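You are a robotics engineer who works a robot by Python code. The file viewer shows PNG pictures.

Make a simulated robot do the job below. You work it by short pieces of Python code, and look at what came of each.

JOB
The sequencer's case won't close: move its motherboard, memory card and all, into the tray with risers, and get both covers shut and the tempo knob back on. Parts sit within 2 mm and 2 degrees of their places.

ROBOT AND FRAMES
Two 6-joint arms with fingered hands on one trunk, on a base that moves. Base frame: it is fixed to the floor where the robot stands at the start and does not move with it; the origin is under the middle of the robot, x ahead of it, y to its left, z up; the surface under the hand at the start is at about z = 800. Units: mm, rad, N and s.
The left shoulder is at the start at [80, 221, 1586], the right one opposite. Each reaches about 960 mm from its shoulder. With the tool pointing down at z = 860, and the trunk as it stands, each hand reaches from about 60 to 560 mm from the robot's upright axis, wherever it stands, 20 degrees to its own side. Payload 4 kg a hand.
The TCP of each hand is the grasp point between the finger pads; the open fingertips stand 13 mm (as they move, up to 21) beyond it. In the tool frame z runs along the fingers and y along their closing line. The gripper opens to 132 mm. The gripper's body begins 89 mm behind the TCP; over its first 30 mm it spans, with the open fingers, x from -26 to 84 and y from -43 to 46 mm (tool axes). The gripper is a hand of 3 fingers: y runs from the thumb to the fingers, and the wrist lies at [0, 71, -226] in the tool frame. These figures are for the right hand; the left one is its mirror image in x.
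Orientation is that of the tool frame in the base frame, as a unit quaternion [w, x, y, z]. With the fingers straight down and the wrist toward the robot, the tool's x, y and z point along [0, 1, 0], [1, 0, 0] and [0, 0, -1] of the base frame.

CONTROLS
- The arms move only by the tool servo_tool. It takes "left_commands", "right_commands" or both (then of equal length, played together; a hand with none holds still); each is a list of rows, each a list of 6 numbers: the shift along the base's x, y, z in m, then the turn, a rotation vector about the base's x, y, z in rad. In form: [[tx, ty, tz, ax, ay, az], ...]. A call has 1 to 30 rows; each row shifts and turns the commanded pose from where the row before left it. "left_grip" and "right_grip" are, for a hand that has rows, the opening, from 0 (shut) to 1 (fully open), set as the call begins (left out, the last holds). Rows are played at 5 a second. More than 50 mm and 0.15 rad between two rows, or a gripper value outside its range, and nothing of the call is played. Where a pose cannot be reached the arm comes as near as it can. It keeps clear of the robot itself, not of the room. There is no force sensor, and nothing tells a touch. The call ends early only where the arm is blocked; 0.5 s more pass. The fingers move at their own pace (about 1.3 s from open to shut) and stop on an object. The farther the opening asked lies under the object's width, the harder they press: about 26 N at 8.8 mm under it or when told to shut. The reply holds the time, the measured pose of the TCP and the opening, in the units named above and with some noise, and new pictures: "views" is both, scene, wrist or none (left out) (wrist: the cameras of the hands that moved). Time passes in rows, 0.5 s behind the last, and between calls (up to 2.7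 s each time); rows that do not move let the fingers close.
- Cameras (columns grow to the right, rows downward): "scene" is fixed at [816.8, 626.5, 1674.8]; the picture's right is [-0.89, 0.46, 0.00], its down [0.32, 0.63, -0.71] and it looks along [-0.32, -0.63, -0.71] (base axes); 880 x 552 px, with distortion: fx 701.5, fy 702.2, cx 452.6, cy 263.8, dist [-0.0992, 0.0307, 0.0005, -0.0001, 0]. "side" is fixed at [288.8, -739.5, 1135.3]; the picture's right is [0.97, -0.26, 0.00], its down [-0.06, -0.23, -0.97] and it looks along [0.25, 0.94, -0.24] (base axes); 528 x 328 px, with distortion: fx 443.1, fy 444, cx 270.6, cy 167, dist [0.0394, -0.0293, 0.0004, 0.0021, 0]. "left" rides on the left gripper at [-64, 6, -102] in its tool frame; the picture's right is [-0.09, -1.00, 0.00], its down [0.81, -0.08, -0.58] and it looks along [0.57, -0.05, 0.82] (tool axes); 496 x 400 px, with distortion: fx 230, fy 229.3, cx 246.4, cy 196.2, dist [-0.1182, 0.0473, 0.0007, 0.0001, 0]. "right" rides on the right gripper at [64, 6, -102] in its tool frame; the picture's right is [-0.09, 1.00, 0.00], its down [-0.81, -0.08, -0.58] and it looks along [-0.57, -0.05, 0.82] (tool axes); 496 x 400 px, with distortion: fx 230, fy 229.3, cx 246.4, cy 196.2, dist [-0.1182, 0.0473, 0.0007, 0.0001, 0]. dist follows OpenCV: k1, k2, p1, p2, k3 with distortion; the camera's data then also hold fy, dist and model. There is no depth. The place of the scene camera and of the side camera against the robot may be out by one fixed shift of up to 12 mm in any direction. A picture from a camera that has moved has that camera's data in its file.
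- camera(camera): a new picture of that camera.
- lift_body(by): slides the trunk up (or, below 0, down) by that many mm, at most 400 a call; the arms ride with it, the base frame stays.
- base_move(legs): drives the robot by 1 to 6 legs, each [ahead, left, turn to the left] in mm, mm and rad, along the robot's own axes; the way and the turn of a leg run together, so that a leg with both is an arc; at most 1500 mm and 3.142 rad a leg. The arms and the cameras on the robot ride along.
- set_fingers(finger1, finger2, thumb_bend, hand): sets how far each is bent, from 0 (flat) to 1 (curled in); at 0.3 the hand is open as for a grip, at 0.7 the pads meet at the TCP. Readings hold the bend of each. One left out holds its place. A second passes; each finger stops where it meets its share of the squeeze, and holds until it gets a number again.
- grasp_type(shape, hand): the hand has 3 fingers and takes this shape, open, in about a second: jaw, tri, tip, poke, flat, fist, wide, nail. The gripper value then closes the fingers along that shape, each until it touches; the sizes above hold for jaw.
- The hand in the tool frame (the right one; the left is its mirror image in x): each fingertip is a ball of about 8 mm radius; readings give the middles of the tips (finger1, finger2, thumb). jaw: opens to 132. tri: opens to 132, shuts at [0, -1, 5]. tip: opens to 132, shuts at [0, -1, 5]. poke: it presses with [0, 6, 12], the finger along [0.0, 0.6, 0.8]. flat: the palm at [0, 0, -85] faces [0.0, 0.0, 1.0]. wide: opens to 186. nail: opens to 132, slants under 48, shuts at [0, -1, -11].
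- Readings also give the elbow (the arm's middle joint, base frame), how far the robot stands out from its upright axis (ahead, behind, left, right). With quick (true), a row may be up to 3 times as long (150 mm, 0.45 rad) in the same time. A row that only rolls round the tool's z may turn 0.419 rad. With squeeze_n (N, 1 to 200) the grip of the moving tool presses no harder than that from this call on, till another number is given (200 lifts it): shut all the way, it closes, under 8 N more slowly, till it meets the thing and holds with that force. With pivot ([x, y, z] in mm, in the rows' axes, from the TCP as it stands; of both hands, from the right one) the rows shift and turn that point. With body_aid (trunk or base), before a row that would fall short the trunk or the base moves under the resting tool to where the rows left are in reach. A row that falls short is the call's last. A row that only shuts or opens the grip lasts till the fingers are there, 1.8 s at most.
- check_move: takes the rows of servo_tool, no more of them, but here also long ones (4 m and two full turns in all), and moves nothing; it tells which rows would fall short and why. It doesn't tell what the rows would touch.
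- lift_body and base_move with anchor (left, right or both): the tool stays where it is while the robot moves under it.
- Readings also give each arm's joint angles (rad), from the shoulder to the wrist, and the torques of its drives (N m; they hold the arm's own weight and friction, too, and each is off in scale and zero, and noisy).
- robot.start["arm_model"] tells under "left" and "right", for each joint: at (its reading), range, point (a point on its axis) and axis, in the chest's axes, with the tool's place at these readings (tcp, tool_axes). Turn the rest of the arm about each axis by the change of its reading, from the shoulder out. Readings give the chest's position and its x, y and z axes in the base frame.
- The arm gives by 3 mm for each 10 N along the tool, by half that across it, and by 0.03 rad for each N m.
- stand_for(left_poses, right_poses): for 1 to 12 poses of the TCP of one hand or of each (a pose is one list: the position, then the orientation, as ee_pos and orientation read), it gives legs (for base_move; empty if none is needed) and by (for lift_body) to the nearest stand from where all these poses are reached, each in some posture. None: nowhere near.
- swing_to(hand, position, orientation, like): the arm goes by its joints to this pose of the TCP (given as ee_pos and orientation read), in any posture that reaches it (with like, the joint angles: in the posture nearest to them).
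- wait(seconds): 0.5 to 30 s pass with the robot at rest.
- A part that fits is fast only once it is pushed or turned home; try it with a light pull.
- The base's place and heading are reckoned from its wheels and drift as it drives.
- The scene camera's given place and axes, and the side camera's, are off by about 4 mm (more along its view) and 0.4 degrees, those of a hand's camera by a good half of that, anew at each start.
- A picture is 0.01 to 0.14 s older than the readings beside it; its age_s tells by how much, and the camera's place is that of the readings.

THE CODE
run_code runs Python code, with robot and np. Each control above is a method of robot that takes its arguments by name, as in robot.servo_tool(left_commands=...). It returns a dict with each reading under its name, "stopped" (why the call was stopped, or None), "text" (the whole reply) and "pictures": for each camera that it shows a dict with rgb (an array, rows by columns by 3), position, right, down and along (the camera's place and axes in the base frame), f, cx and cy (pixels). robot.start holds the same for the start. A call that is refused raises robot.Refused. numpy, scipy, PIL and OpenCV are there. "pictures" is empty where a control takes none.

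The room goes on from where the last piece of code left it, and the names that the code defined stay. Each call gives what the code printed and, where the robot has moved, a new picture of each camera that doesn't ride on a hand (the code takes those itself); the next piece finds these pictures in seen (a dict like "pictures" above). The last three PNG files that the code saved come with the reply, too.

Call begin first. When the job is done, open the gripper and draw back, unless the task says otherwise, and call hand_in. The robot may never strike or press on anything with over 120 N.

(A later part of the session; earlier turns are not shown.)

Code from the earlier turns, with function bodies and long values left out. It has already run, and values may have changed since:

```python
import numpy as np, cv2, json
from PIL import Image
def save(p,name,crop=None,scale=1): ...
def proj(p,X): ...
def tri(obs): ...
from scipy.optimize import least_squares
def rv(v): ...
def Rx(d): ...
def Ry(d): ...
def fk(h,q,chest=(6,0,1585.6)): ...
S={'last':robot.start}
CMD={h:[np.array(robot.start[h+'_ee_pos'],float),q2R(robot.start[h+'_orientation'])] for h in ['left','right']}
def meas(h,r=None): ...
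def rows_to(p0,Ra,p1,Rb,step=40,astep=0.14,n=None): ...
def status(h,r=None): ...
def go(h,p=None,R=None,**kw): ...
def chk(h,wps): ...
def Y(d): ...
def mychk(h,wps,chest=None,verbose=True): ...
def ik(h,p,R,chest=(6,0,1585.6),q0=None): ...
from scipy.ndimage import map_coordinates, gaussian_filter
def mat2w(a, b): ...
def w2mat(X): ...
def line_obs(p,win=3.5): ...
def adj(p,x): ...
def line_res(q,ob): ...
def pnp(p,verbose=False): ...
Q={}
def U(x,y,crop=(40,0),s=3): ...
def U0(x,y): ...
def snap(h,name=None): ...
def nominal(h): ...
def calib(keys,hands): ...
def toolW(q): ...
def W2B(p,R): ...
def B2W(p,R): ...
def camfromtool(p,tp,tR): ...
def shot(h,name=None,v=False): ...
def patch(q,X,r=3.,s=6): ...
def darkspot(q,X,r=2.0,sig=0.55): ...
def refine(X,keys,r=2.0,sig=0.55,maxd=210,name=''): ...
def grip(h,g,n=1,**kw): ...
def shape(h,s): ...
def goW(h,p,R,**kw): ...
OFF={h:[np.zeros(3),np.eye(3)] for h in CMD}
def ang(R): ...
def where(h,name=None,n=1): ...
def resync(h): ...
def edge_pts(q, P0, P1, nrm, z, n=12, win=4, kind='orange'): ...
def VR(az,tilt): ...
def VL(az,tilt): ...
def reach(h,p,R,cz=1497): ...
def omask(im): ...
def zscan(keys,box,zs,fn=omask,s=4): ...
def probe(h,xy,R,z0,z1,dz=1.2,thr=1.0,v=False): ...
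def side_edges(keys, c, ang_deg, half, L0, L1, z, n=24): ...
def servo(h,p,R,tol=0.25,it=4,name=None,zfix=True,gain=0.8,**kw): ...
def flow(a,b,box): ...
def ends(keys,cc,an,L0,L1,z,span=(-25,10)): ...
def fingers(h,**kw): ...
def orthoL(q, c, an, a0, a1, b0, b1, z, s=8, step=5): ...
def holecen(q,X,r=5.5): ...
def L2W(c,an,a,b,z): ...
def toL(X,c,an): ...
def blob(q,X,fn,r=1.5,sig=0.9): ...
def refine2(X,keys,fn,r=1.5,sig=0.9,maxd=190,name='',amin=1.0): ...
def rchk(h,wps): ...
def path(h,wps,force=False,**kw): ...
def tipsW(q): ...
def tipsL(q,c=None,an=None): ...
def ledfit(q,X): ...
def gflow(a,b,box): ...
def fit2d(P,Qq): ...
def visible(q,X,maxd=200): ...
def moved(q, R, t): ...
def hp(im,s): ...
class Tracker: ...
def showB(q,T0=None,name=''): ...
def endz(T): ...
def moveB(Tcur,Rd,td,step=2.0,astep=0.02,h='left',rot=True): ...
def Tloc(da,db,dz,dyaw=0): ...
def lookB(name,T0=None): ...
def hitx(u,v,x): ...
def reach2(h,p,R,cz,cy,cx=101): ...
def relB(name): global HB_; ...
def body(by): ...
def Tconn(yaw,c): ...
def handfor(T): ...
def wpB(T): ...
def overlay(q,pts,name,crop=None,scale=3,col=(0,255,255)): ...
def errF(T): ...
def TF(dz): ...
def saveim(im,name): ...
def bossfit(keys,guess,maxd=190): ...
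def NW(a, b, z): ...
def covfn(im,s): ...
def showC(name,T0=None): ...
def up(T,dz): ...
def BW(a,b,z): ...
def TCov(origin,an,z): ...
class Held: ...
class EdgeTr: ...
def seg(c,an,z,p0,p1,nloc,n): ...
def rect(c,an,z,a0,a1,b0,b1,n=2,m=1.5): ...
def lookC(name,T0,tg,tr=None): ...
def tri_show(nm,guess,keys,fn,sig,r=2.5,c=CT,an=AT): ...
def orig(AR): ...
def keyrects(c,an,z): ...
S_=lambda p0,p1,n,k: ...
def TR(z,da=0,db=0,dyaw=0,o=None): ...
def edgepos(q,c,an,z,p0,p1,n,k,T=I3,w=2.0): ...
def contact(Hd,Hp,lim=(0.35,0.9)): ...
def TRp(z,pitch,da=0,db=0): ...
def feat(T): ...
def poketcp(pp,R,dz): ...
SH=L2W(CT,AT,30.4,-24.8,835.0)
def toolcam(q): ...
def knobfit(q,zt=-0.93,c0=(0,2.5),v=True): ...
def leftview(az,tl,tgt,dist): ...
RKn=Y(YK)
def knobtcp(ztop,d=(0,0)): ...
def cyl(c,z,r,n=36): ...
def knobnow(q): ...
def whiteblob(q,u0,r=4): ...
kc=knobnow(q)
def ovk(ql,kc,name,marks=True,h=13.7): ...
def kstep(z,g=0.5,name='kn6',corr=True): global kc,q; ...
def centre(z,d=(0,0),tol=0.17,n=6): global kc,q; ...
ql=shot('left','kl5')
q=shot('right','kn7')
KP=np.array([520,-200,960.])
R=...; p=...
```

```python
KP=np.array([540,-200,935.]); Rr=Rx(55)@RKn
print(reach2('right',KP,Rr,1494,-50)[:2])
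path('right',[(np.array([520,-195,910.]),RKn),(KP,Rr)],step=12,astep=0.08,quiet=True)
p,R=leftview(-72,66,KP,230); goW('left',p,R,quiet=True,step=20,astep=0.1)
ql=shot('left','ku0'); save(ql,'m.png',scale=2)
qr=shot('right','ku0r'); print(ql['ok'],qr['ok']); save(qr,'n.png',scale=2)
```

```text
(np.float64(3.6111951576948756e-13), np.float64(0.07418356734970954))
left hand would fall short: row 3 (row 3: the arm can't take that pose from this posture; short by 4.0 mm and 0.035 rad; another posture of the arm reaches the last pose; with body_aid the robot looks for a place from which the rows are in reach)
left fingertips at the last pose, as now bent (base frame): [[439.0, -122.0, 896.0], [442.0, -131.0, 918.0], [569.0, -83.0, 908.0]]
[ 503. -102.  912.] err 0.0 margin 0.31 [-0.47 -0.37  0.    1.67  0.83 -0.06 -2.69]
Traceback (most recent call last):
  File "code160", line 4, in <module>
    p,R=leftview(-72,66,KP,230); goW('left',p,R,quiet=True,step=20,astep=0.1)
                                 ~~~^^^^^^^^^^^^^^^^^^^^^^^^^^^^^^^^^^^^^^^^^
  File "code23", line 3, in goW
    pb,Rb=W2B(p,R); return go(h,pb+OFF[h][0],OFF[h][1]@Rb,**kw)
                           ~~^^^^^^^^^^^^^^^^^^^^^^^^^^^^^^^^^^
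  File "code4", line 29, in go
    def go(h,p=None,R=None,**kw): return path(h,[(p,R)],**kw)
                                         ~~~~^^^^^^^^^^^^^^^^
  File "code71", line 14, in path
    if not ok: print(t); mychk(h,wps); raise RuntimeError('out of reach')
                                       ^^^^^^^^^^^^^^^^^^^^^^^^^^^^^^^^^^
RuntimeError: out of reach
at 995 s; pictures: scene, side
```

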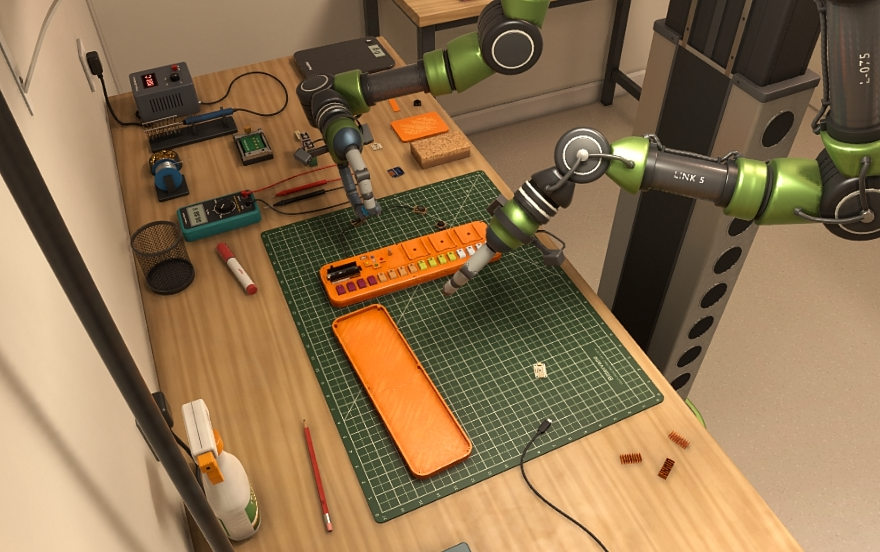

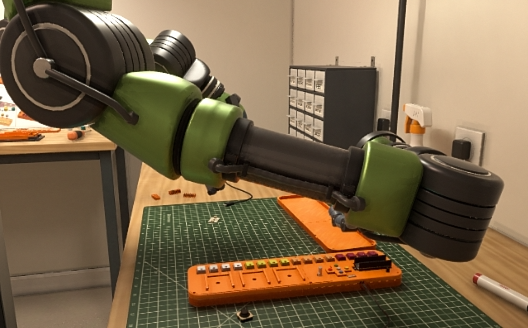

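```python
for az,tl in [(-70,55),(-60,58),(-50,60),(-65,52),(-80,55)]:
    p1,R=leftview(az,tl,KP,230); p2,_=leftview(az,tl,KP,160)
    ok=rchk('left',[(p1,R),(p2,R)]); print(az,tl,ok[0],reach2('left',p2,R,1494,-50)[2].round(2))
    if ok[0]: best=(az,tl); break
az,tl=best
p,R=leftview(az,tl,KP,230); goW('left',p,R,quiet=True,step=20,astep=0.1)
p,R=leftview(az,tl,KP,170); goW('left',p,R,quiet=True,step=15,astep=0.1)
ql=shot('left','ku0'); save(ql,'m.png',scale=2)
qr=shot('right','ku0r'); print(ql['ok'],qr['ok']); save(qr,'n.png',scale=2)
u=proj(ql,KP)[0].astype(int); save(ql,'z.png',crop=(u[0]-30,u[1]-30,u[0]+30,u[1]+30),scale=14)
```

```text
-70 55 True [-0.7  -0.24  0.    1.74 -0.58 -0.47 -1.34]
True True
at 999 s; pictures: scene, side, m.png, n.png, z.png
```

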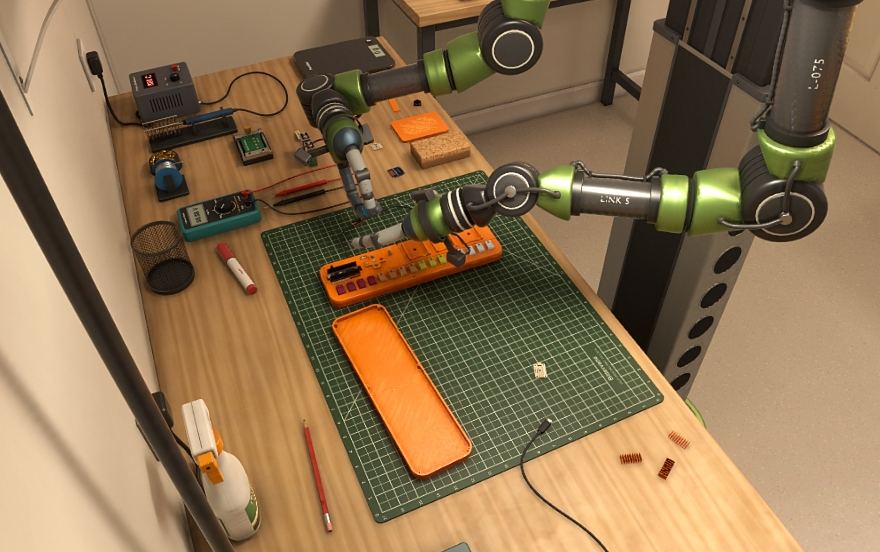

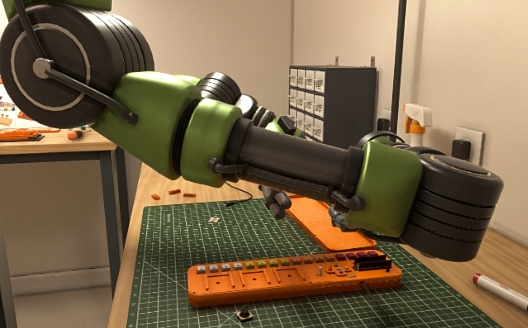

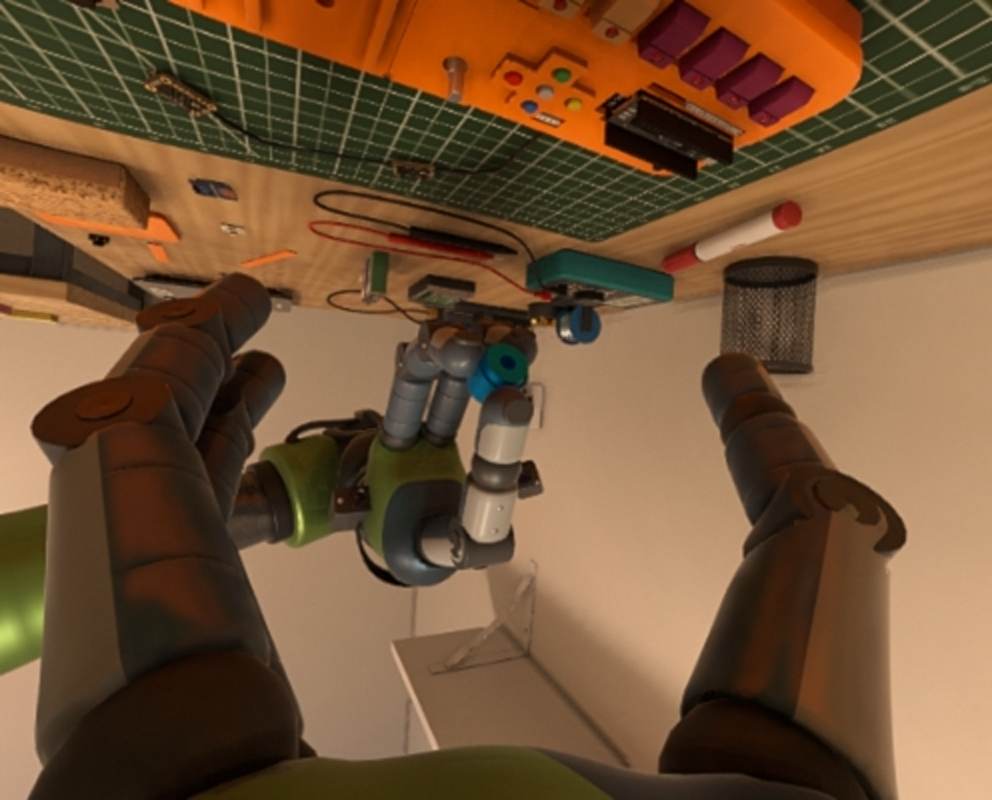

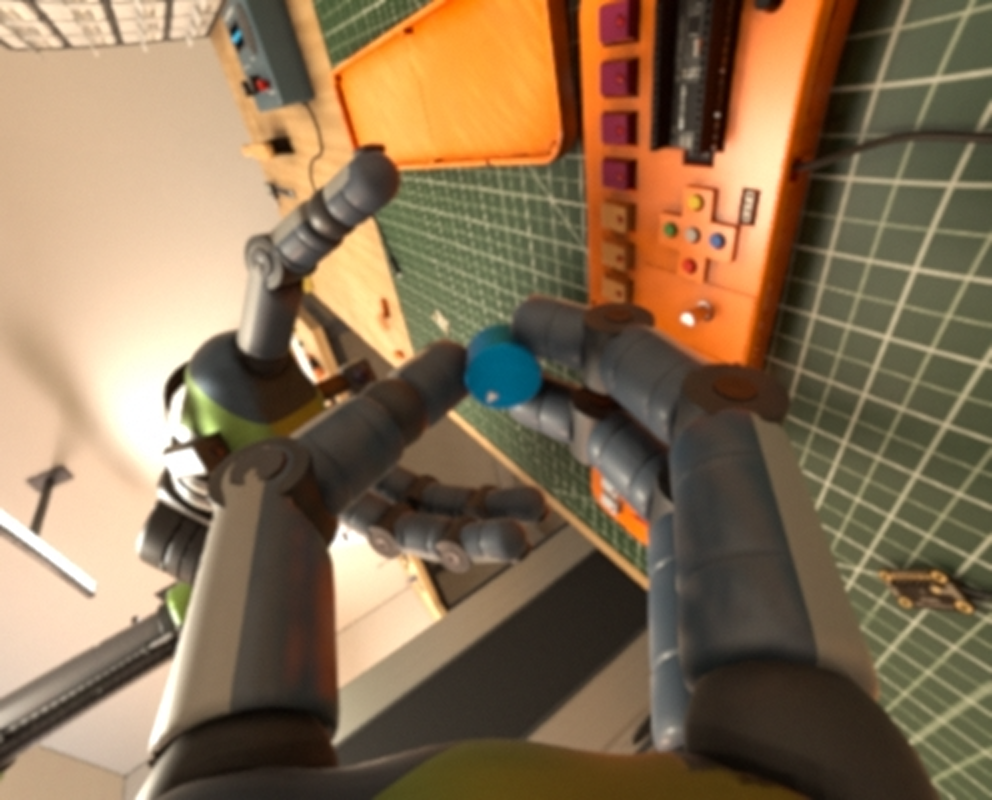

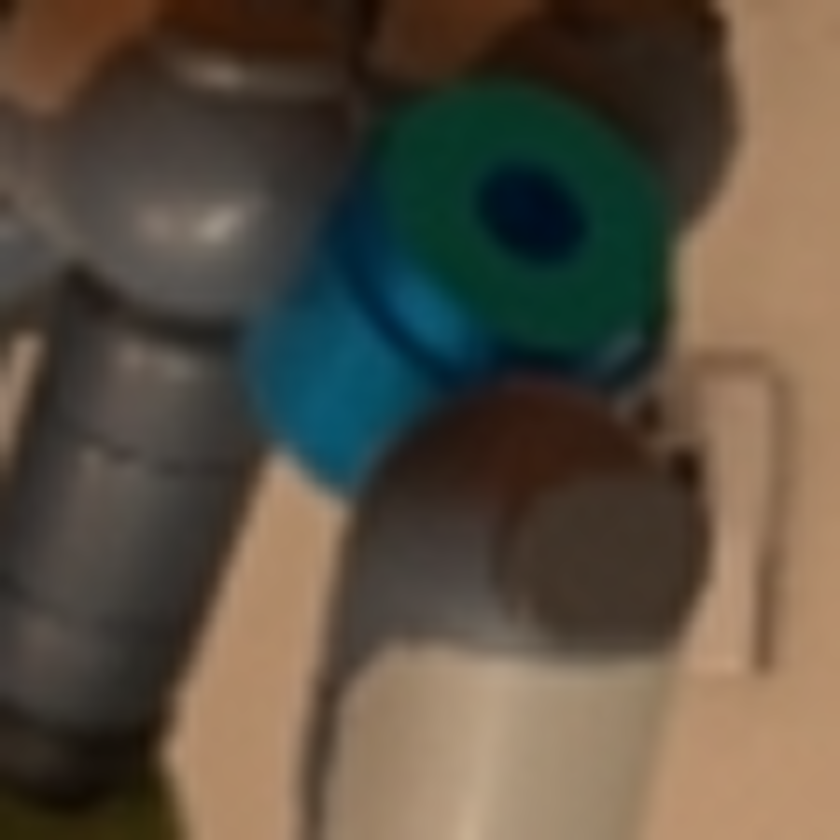

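```python
for nm,az,tl,d in [('ku1',-88,50,160),('ku2',-48,58,165)]:
    p,R=leftview(az,tl,KP,d)
    try: goW('left',p,R,quiet=True,step=12,astep=0.08)
    except RuntimeError as e: print(nm,'skip'); continue
    ql=shot('left',nm); print(nm,ql['ok'],len(ql['ob'][0]) if ql['ok'] else 0)
qr=shot('right','ku1r'); knobfit(qr,zt=-3.85,c0=(1.8,2.8))
pR,RR_=toolW(qr)
def inTool(q): return moved(q,RR_,pR)
ims=[]
for k in ['ku0','ku1','ku2']:
    if k not in Q: continue
    o=inTool(Q[k]); print(k,o['position'].round(1))
    ims.append(np.hstack([cv2.convertScaleAbs(orthoL(o,(0,0),0,-14,18,-13,19,z,14,2),alpha=2.0) for z in (10.5,-3.85)]))
saveim(np.vstack(ims),'o.png')
ims=[np.hstack([cv2.convertScaleAbs(orthoL(toolcam(Q[k]),(0,0),0,-14,18,-13,19,z,14,2),alpha=1.3) for k in ['g_knob','knob_air','kn7']]) for z in (10.5,-3.85)]
saveim(np.vstack(ims),'o2.png')
```

```text
ku1 True 403
ku2 True 252
centre [1.97 2.93] r 9.77 pointer [-5.85 -3.61] abs [-3.88 -0.67] ang -148.3 n 48
ku0 [-73.1 -83.9 125.7]
ku1 [ -20.8 -101.1  121. ]
ku2 [-119.9  -50.3   97.6]
at 1004 s; pictures: scene, side, o.png, o2.png
```

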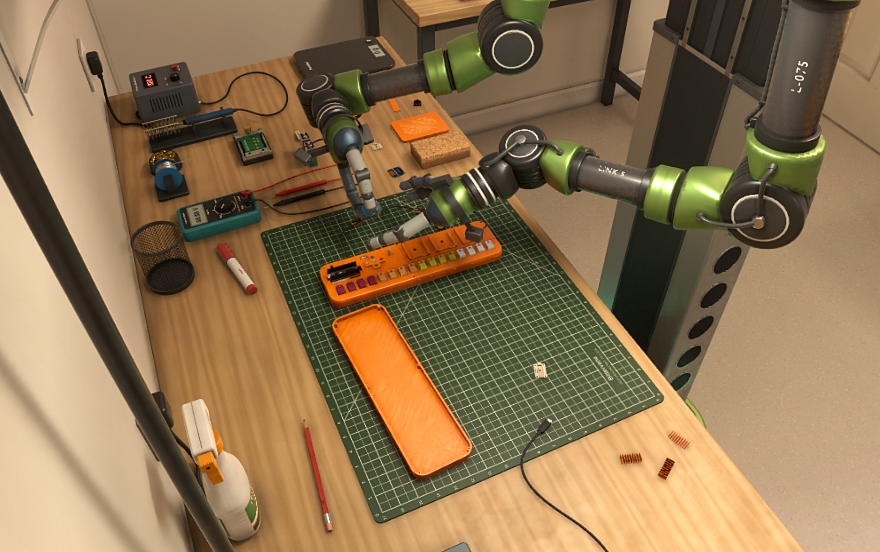

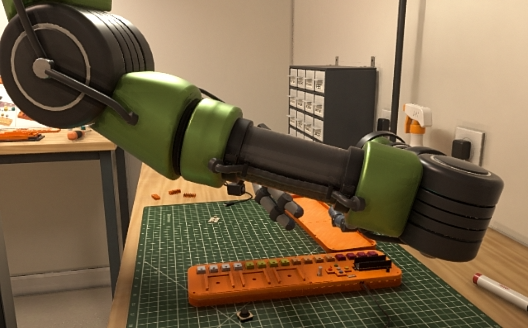

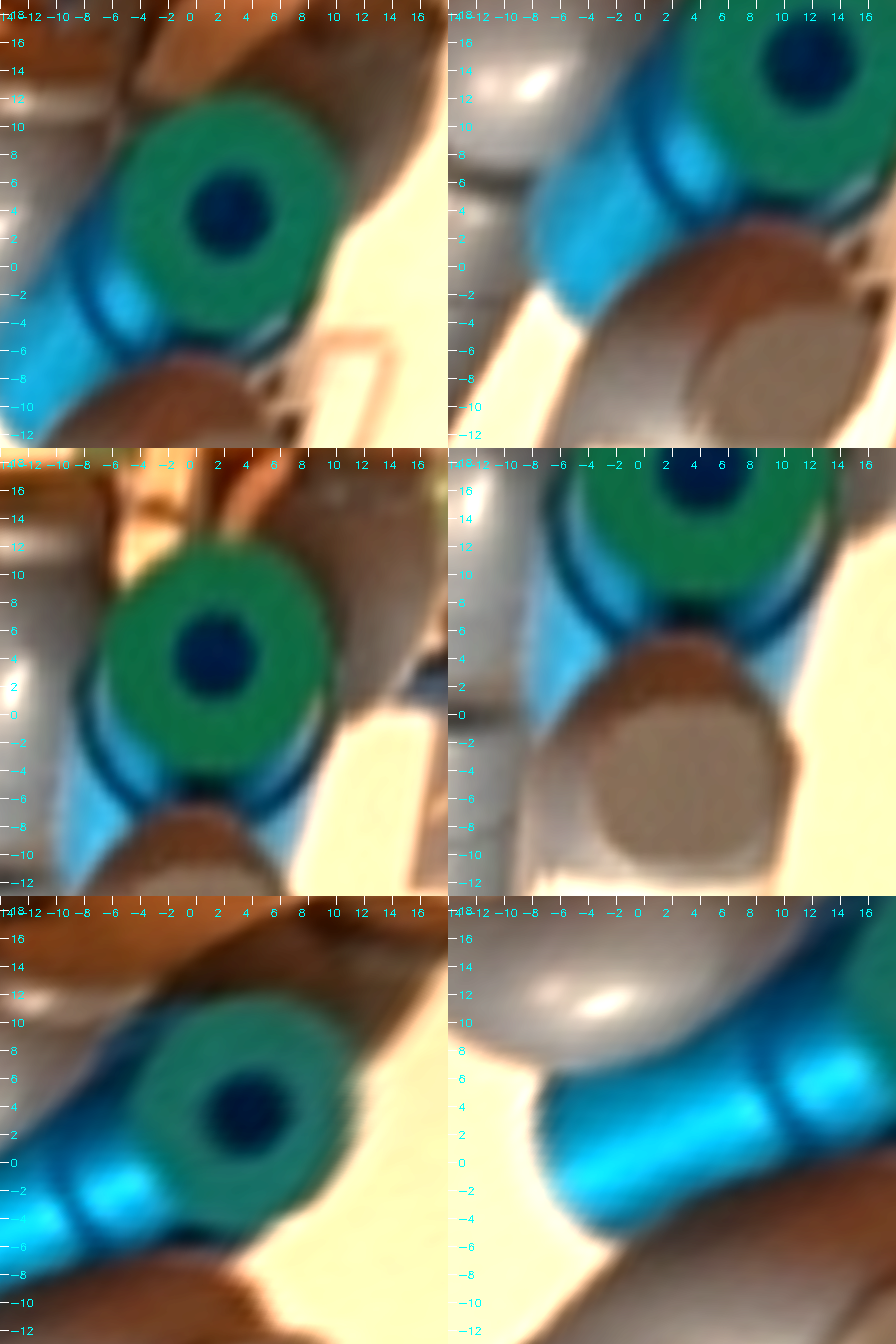

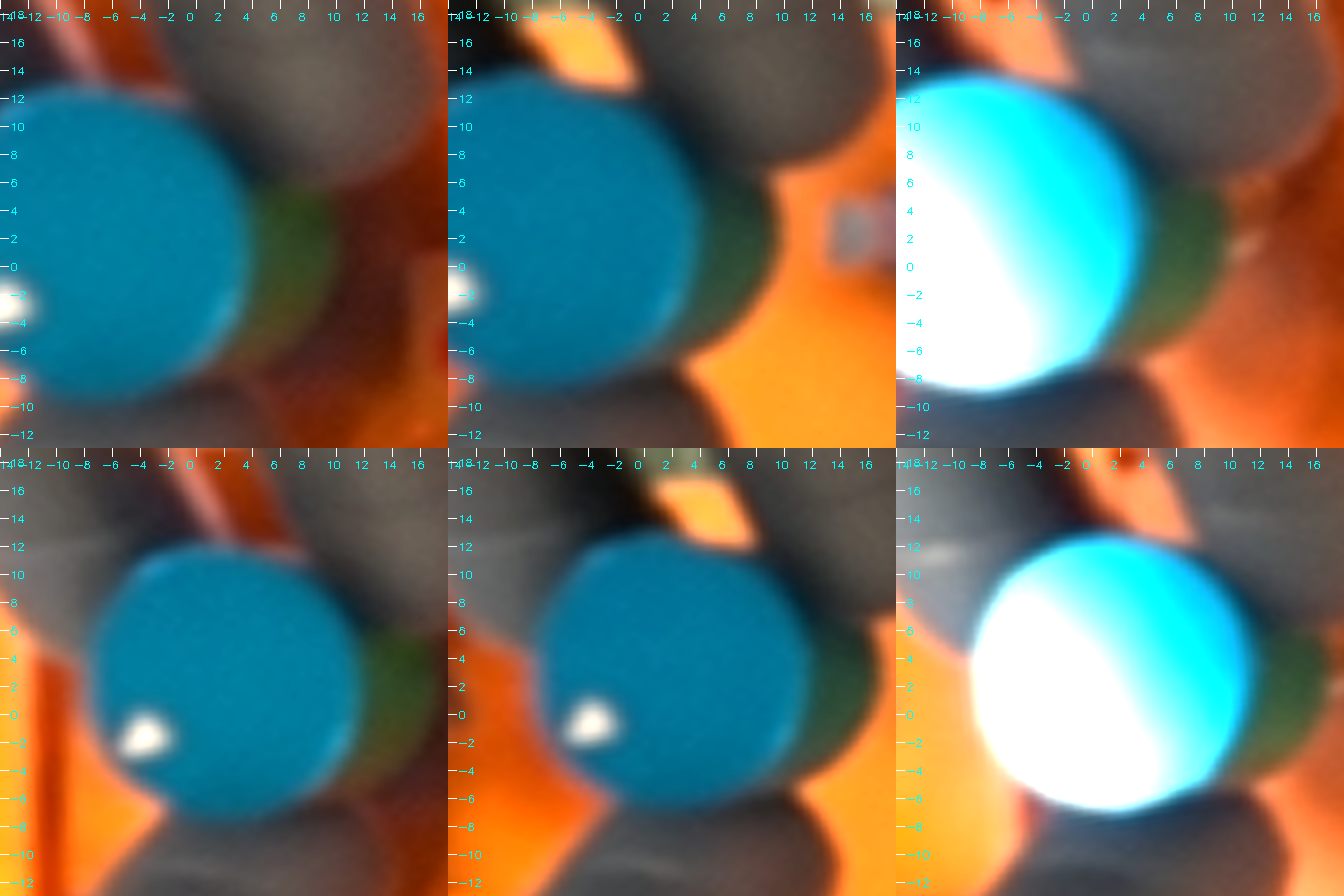

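```python
obs=[]
for k,g in [('ku0',(2.4,3.75)),('ku1',(1.4,4.15)),('ku2',(3.7,3.5))]:
    o=inTool(Q[k]); X=np.array([g[0],g[1],10.5]); s=10
    im=orthoL(o,(g[0],g[1]),0,-5,5,-5,5,10.5,s,0).astype('f4')[...,1]
    w=np.clip((np.percentile(im,85)-im)/(np.percentile(im,85)-np.percentile(im,5)),0,1); yy,xx=np.mgrid[0:100,0:100]; m=np.hypot(xx-49.5,yy-49.5)<46; w=w*m; w[w<0.15]=0
    X[:2]+=[((xx-49.5)*w).sum()/w.sum()/s,-((yy-49.5)*w).sum()/w.sum()/s]; print(k,X.round(2),'dia',(2*np.sqrt(w.sum()/np.pi)/s).round(2)); obs.append((o,proj(o,X)[0]))
KB,e=tri(obs); print(KB,e)
KT=np.array([1.93,3.0,-3.85]); ax=(KB-KT)/np.linalg.norm(KB-KT)
YK=-95.8
a0=Y(YK)@ax; rvv=np.cross(a0,[0,0,-1.]); RK2=rv(rvv/np.linalg.norm(rvv)*np.arcsin(np.linalg.norm(rvv)))@Y(YK); print(np.degrees(rvv),RK2@ax)
p,R=leftview(-48,58,KP,240); goW('left',p,R,quiet=True,step=20)
goW('left',(430,-40,920),VL(-45,30),quiet=True,step=25)
def boretcp(zb,d=(0,0)): return np.r_[SH[:2]+np.array(d),zb]-RK2@KB
path('right',[(np.array([520,-195,910.]),RKn)],step=12,astep=0.08,quiet=True)
q=servo('right',boretcp(850),RK2,name='kn8',step=10,it=3)
pL,RLv=leftview(-38,34,(513,-190,842),212)
goW('left',pL,RLv,quiet=True,step=15,astep=0.08)
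q=servo('right',boretcp(838),RK2,name='kn8',step=3,it=3,gain=0.6)
def borenow(q): p,R=toolW(q); return p+R@KB
def ovb(ql,q,name):
    p,R=toolW(q); kt=p+R@KT; kb=p+R@KB
    u=proj(ql,np.r_[SH[:2],840])[0].astype(int)
    overlay(ql,cyl(kt,kt[2],9.85,18)+cyl(kb,kb[2],8.2,18)+cyl(SH,835,3,8)+[np.r_[SH[:2],z] for z in range(820,866,5)],name,crop=(u[0]-26,u[1]-24,u[0]+26,u[1]+24),scale=16)
    Image.open(name).rotate(180).save(name)
print((borenow(q)-SH).round(2))
ql=shot('left','kl6'); ovb(ql,q,'ov.png')
```

```text
ku0 [ 2.46  3.64 10.5 ] dia 5.86
ku1 [ 1.38  4.09 10.5 ] dia 5.88
ku2 [ 3.68  3.43 10.5 ] dia 5.88
[ 1.07323457  2.23966136 12.40558729] [array([-0.2, -0.1]), array([0.1, 0. ]), array([0.1, 0. ])]
[-2.96405484 -2.72677865 -0.        ] [ 0. -0. -1.]
right at [ 511.6  -187.72  861.93] err [0.16 0.2  0.28] [0.07 0.08 0.07] off [0.6 0.7 0.3] n 1194
right at [ 512.12 -187.08  850.15] err [-0.36 -0.44  0.07] [0.05 0.08 0.07] off [0.6 1.  1. ] n 1066
[0.38 0.43 2.94]
at 1018 s; pictures: scene, side, ov.png
```

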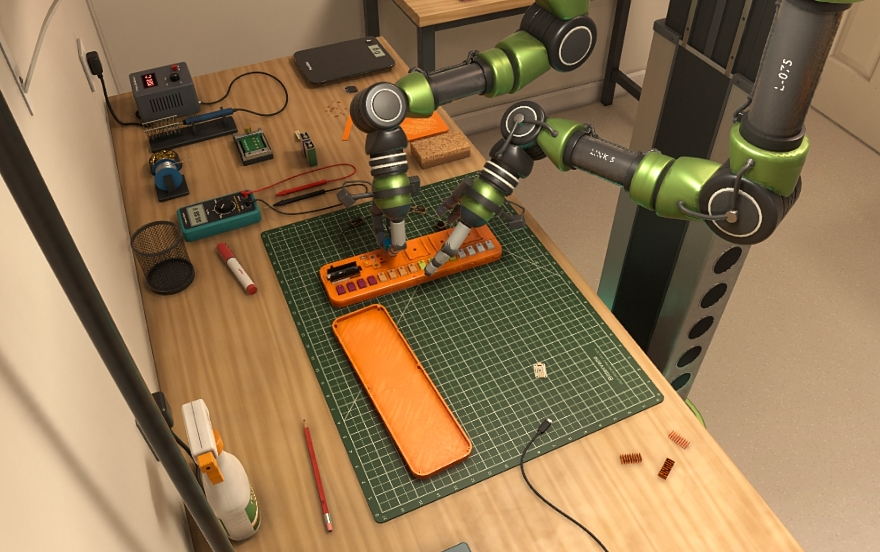

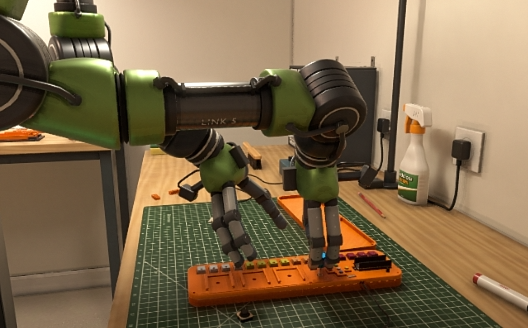

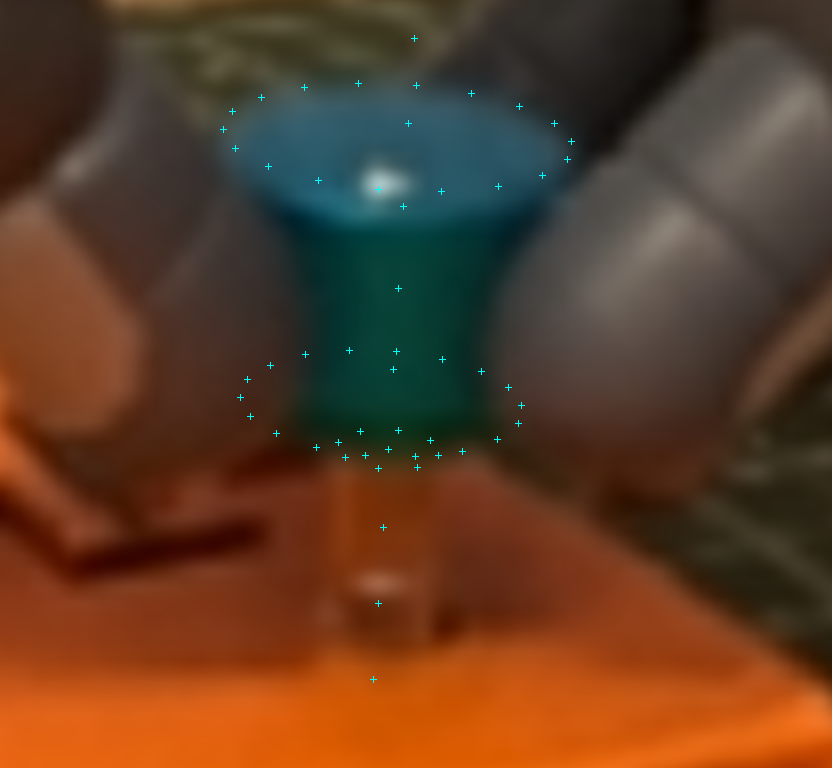

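```python
RK2=rv(0.5*rvv)@Y(YK)
LOG=[]
def bstep(zb,d=(0,0),step=0.8,v=True):
    global q,kb
    goW('right',boretcp(zb,d),RK2,quiet=True,step=step)
    q=shot('right','kn9'); kb=borenow(q); e=kb-np.r_[SH[:2],zb]
    LOG.append(np.r_[e[:2],kb[2],zb])
    if v: print('cmd',zb,np.round(d,2),'bore-shaft',e[:2].round(2),'z',kb[2].round(2),'lag',e[2].round(2))
    return e
for i in range(6):
    e=bstep(836.6)
    if np.abs(e[:2]).max()<0.2: break
    OFF['right'][0]=OFF['right'][0]-0.5*np.r_[e[:2],0]
OFF['right'][0]=OFF['right'][0]-np.r_[0,0,0.7*e[2]]
for z in (835.3,834.3,833.3):
    e=bstep(z)
```

```text
cmd 836.6 [0 0] bore-shaft [0.24 0.18] z 836.61 lag 0.01
cmd 836.6 [0 0] bore-shaft [0.32 0.16] z 836.56 lag -0.04
cmd 836.6 [0 0] bore-shaft [-0.52  0.81] z 836.94 lag 0.34
cmd 836.6 [0 0] bore-shaft [-0.56  0.8 ] z 836.9 lag 0.3
cmd 836.6 [0 0] bore-shaft [-0.07 -0.37] z 836.22 lag -0.38
cmd 836.6 [0 0] bore-shaft [-0.   -0.22] z 836.55 lag -0.05
cmd 835.3 [0 0] bore-shaft [ 0.78 -0.39] z 834.8 lag -0.5
cmd 834.3 [0 0] bore-shaft [ 0.9  -0.25] z 834.13 lag -0.17
cmd 833.3 [0 0] bore-shaft [0.17 0.24] z 833.51 lag 0.21
at 1025 s; pictures: scene, side
```

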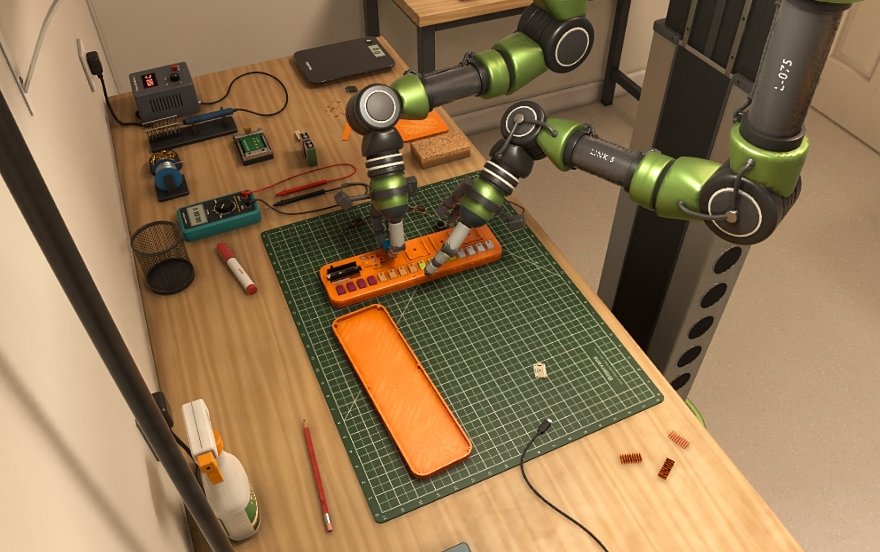

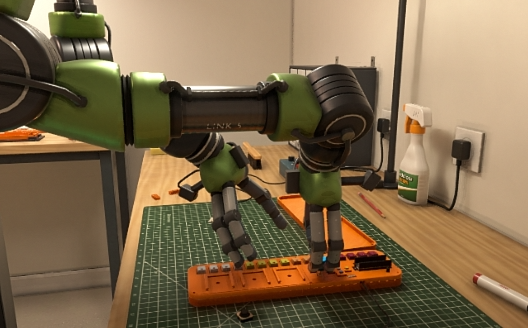

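```python
for z in (832,830.5,829,827.5,826,824.8):
    e=bstep(z,d=(0.3,0))
    if e[2]>3.2: break
ql=shot('left','kl7'); ovb(ql,q,'ov.png'); save(q,'n.png',crop=(190,130,310,250),scale=6)
print(S['last']['right_fingertips'],S['last']['right_joint torques'])
```

```text
cmd 832 [0.3 0. ] bore-shaft [0.17 0.31] z 832.28 lag 0.28
cmd 830.5 [0.3 0. ] bore-shaft [0.89 0.03] z 830.53 lag 0.03
cmd 829 [0.3 0. ] bore-shaft [0.93 0.08] z 830.02 lag 1.02
cmd 827.5 [0.3 0. ] bore-shaft [0.5  0.38] z 828.09 lag 0.59
cmd 826 [0.3 0. ] bore-shaft [0.56 0.36] z 827.05 lag 1.05
cmd 824.8 [0.3 0. ] bore-shaft [0.53 0.37] z 825.65 lag 0.85
[[11.9, 14.0, 5.3], [-11.6, 10.2, 5.1], [-0.2, -12.9, 3.1]] [1.24, 6.21, 0.19, 6.81, 0.63, 0.2, -0.12]
at 1031 s; pictures: scene, side, ov.png, n.png
```

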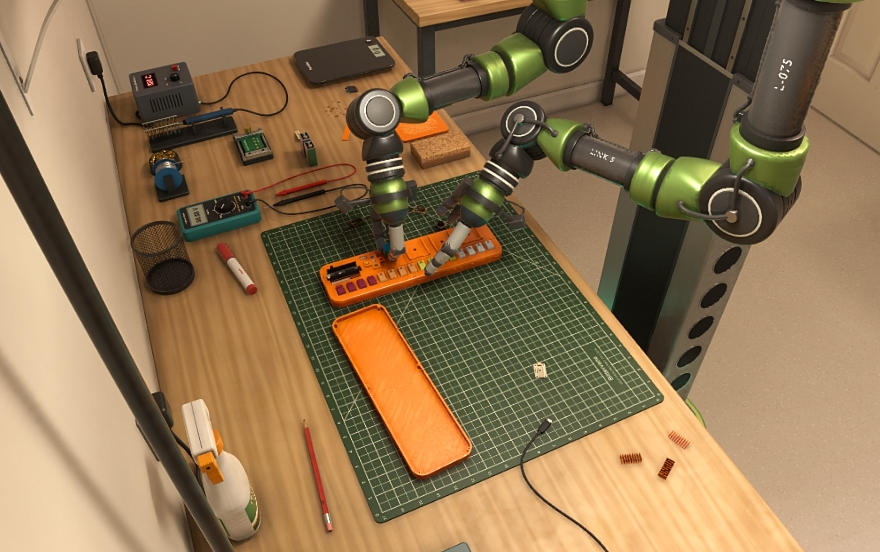

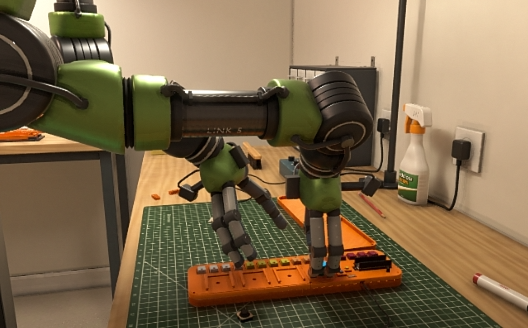

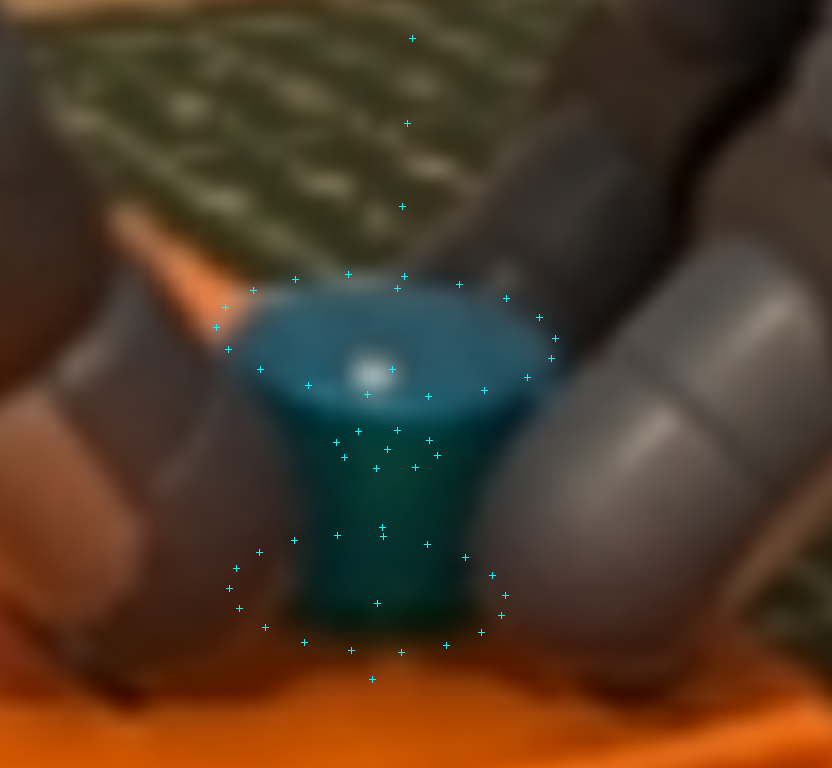

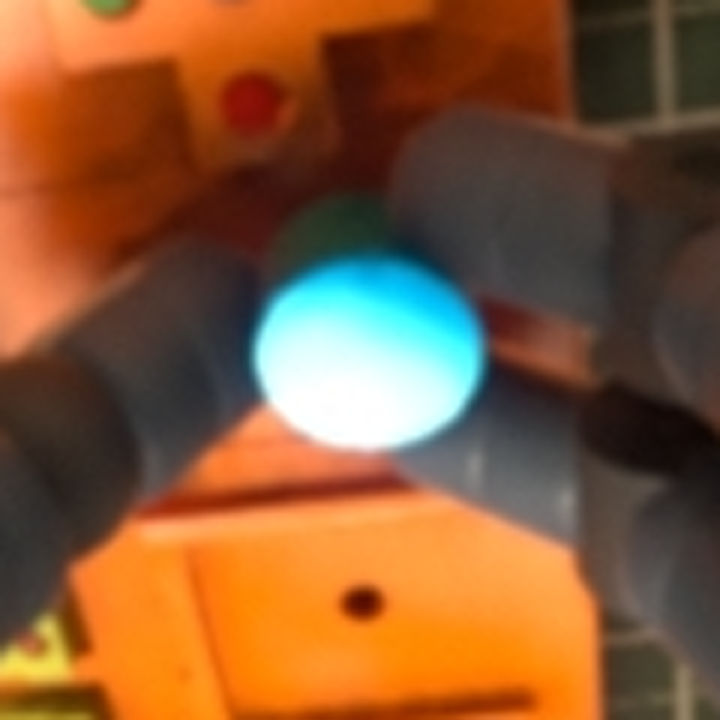

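```python
for z in (823.6,822.4):
    e=bstep(z,d=(0.3,0))
print(toolW(q)[0])
bstep(824.6,d=(0.3,0))
grip('right',0.2,4)
path('right',[(CMD['right'][0]+np.array([0,0,8]),CMD['right'][1])],step=2,quiet=True)
path('right',[(CMD['right'][0]+np.array([0,0,25]),CMD['right'][1])],step=8,quiet=True)
grip('right',0.5,2)
q=shot('right','kn10'); save(q,'n.png',crop=(170,100,330,260),scale=5)
ql=shot('left','kl8')
u=proj(ql,np.r_[SH[:2],834])[0].astype(int)
overlay(ql,cyl(SH,841.3,9.85,18)+cyl(SH,825.05,8.2,18),'ov.png',crop=(u[0]-26,u[1]-24,u[0]+26,u[1]+24),scale=16); Image.open('ov.png').rotate(180).save('ov.png')
sd=robot.camera(camera='side')['pictures']['side']
save(sd,'sd.png',crop=(290,240,370,300),scale=12)
```

```text
cmd 823.6 [0.3 0. ] bore-shaft [0.54 0.42] z 825.51 lag 1.91
cmd 822.4 [0.3 0. ] bore-shaft [0.83 0.58] z 824.82 lag 2.42
[ 512.90988575 -187.31927574  837.15791002]
cmd 824.6 [0.3 0. ] bore-shaft [0.61 0.27] z 825.35 lag 0.75
right g 0.20 w 27.9 [[12.9, 20.7, 5.4], [-12.5, 21.0, 4.8], [-0.7, -23.7, 4.1]] [0.62, 0.62, 0.61] None
right g 0.50 w 66.2 [[11.8, 41.4, 4.9], [-12.5, 40.9, 6.1], [-0.3, -42.3, 4.2]] [0.5, 0.5, 0.5] None
at 1041 s; pictures: scene, side, n.png, ov.png, sd.png
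```

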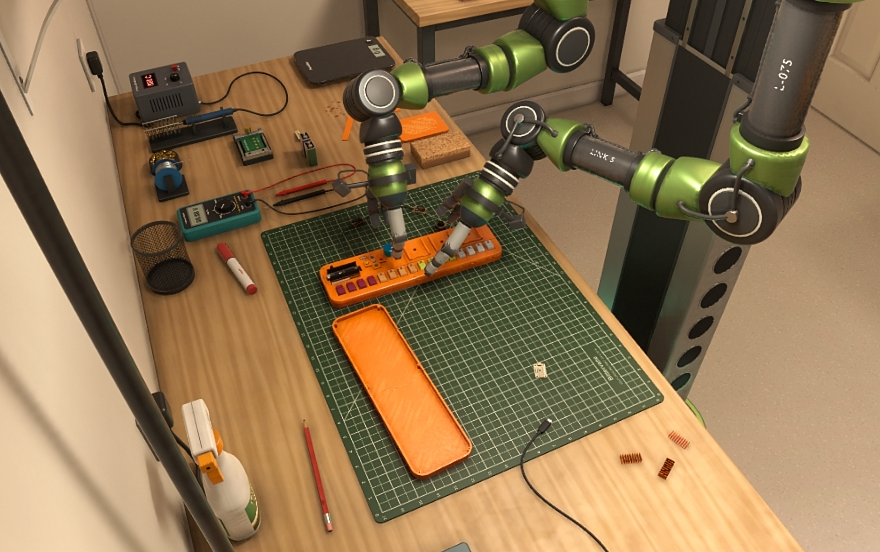

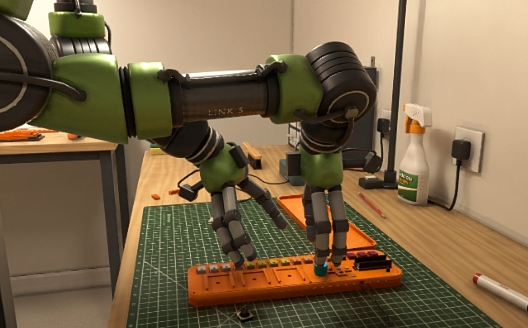

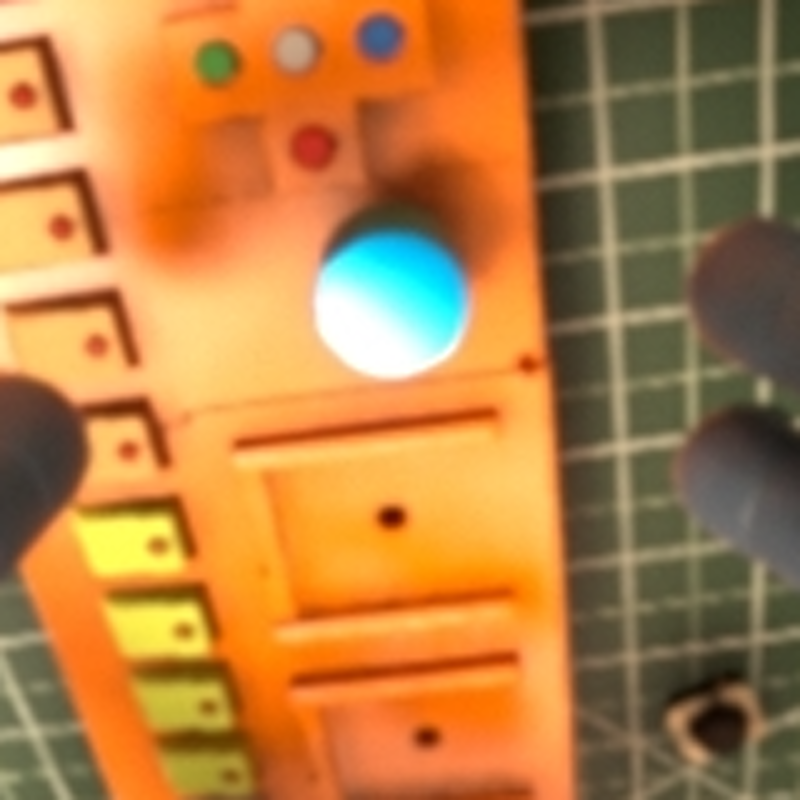

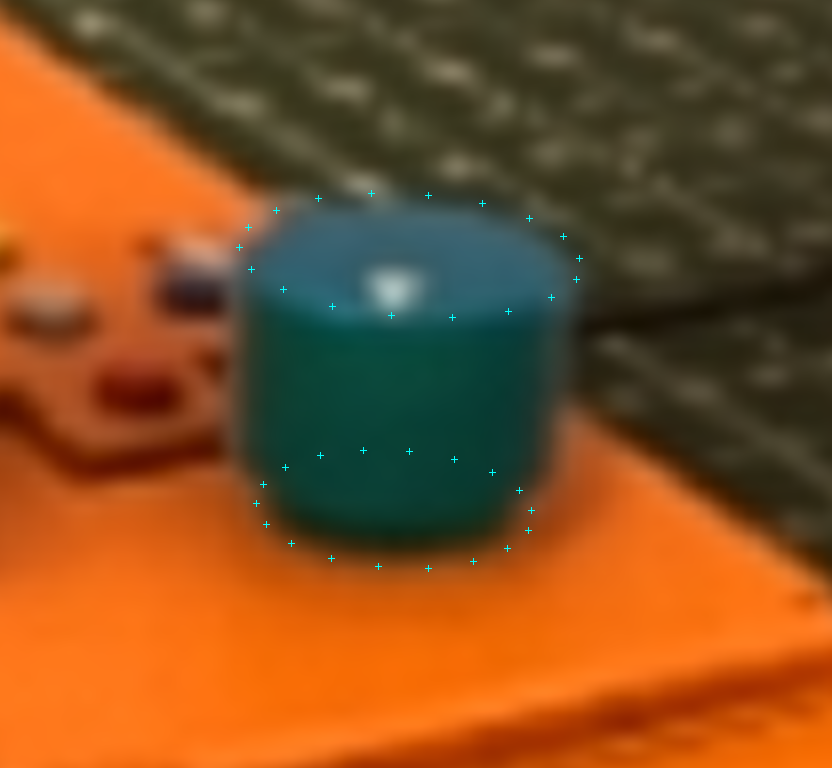

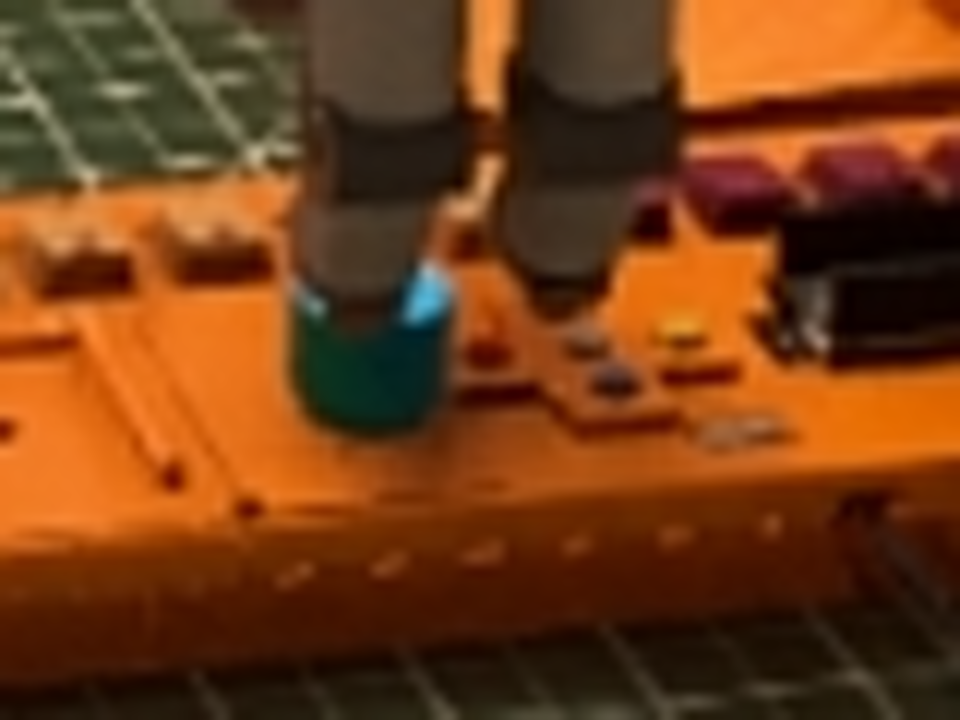

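```python
def knobshift(qa,qb):
    u=proj(qa,np.r_[SH[:2],833])[0].astype(int)
    f=lambda q:(np.asarray(q['rgb']).astype('f4')[...,0])
    out=[]
    for (x0,x1,y0,y1) in [(u[0]-6,u[0]+7,u[1]-16,u[1]-4),(u[0]+14,u[0]+40,u[1]-20,u[1]+4)]:
        A=f(qa)[y0:y1,x0:x1]; yy,xx=np.mgrid[y0:y1,x0:x1]; B=f(qb)
        so=least_squares(lambda x:(map_coordinates(B,[yy+x[1],xx+x[0]],order=3)*x[2]+x[3]-A).ravel(),[0,0,1,0]); out.append(so.x[:2].round(2))
    return out
RKu=Y(-94)
def thumbtcp(z): return np.r_[SH[:2]+np.array([0.3,0.2]),z]-RKu@np.array([0,-44.,13.2])
goW('right',thumbtcp(856),RKu,quiet=True,step=12)
q=servo('right',thumbtcp(845),RKu,name='kp0',step=4,it=3)
print(np.round([t-SH for t in tipsW(q)],1))
qa=shot('left','kl9')
for z in (841,838.5,836):
    goW('right',thumbtcp(z),RKu,quiet=True,step=1.3)
    q=shot('right','kp1'); p,R=toolW(q); ql=shot('left','kl10')
    print(z,'tip z',(p+R@np.array([0,-44.,13.2]))[2].round(2),S['last']['right_fingertips'][2],'knob/ref px shift',knobshift(qa,ql))
u=proj(ql,np.r_[SH[:2],838])[0].astype(int)
overlay(ql,cyl(SH,841.3,9.85,18)+cyl(SH,825.05,8.2,18),'ov.png',crop=(u[0]-30,u[1]-28,u[0]+30,u[1]+28),scale=14); Image.open('ov.png').rotate(180).save('ov.png')
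goW('right',thumbtcp(848),RKu,quiet=True,step=2.5)
ql=shot('left','kl11'); print('after',knobshift(qa,ql))
```

```text
right at [ 510.66 -234.19  857.62] err [-0.24  0.01  0.58] [ 0.17 -0.35  0.22] off [0.7 0.2 0.7] n 941
[[  6.2 -85.9  17.8]
 [-18.  -83.6  16.7]
 [  0.3  -1.5  18.3]]
841 tip z 841.68 [-0.3, -42.3, 4.2] knob/ref px shift [array([ 0.01, -0.06]), array([0., 0.])]
838.5 tip z 841.22 [-0.3, -42.3, 4.2] knob/ref px shift [array([ 0.07, -0.02]), array([ 0., -0.])]
836 tip z 841.24 [-0.3, -42.3, 4.2] knob/ref px shift [array([ 0.01, -0.08]), array([ 0.05, -0.06])]
after [array([0.  , 0.01]), array([ 0.02, -0.15])]
at 1052 s; pictures: scene, side, ov.png
```

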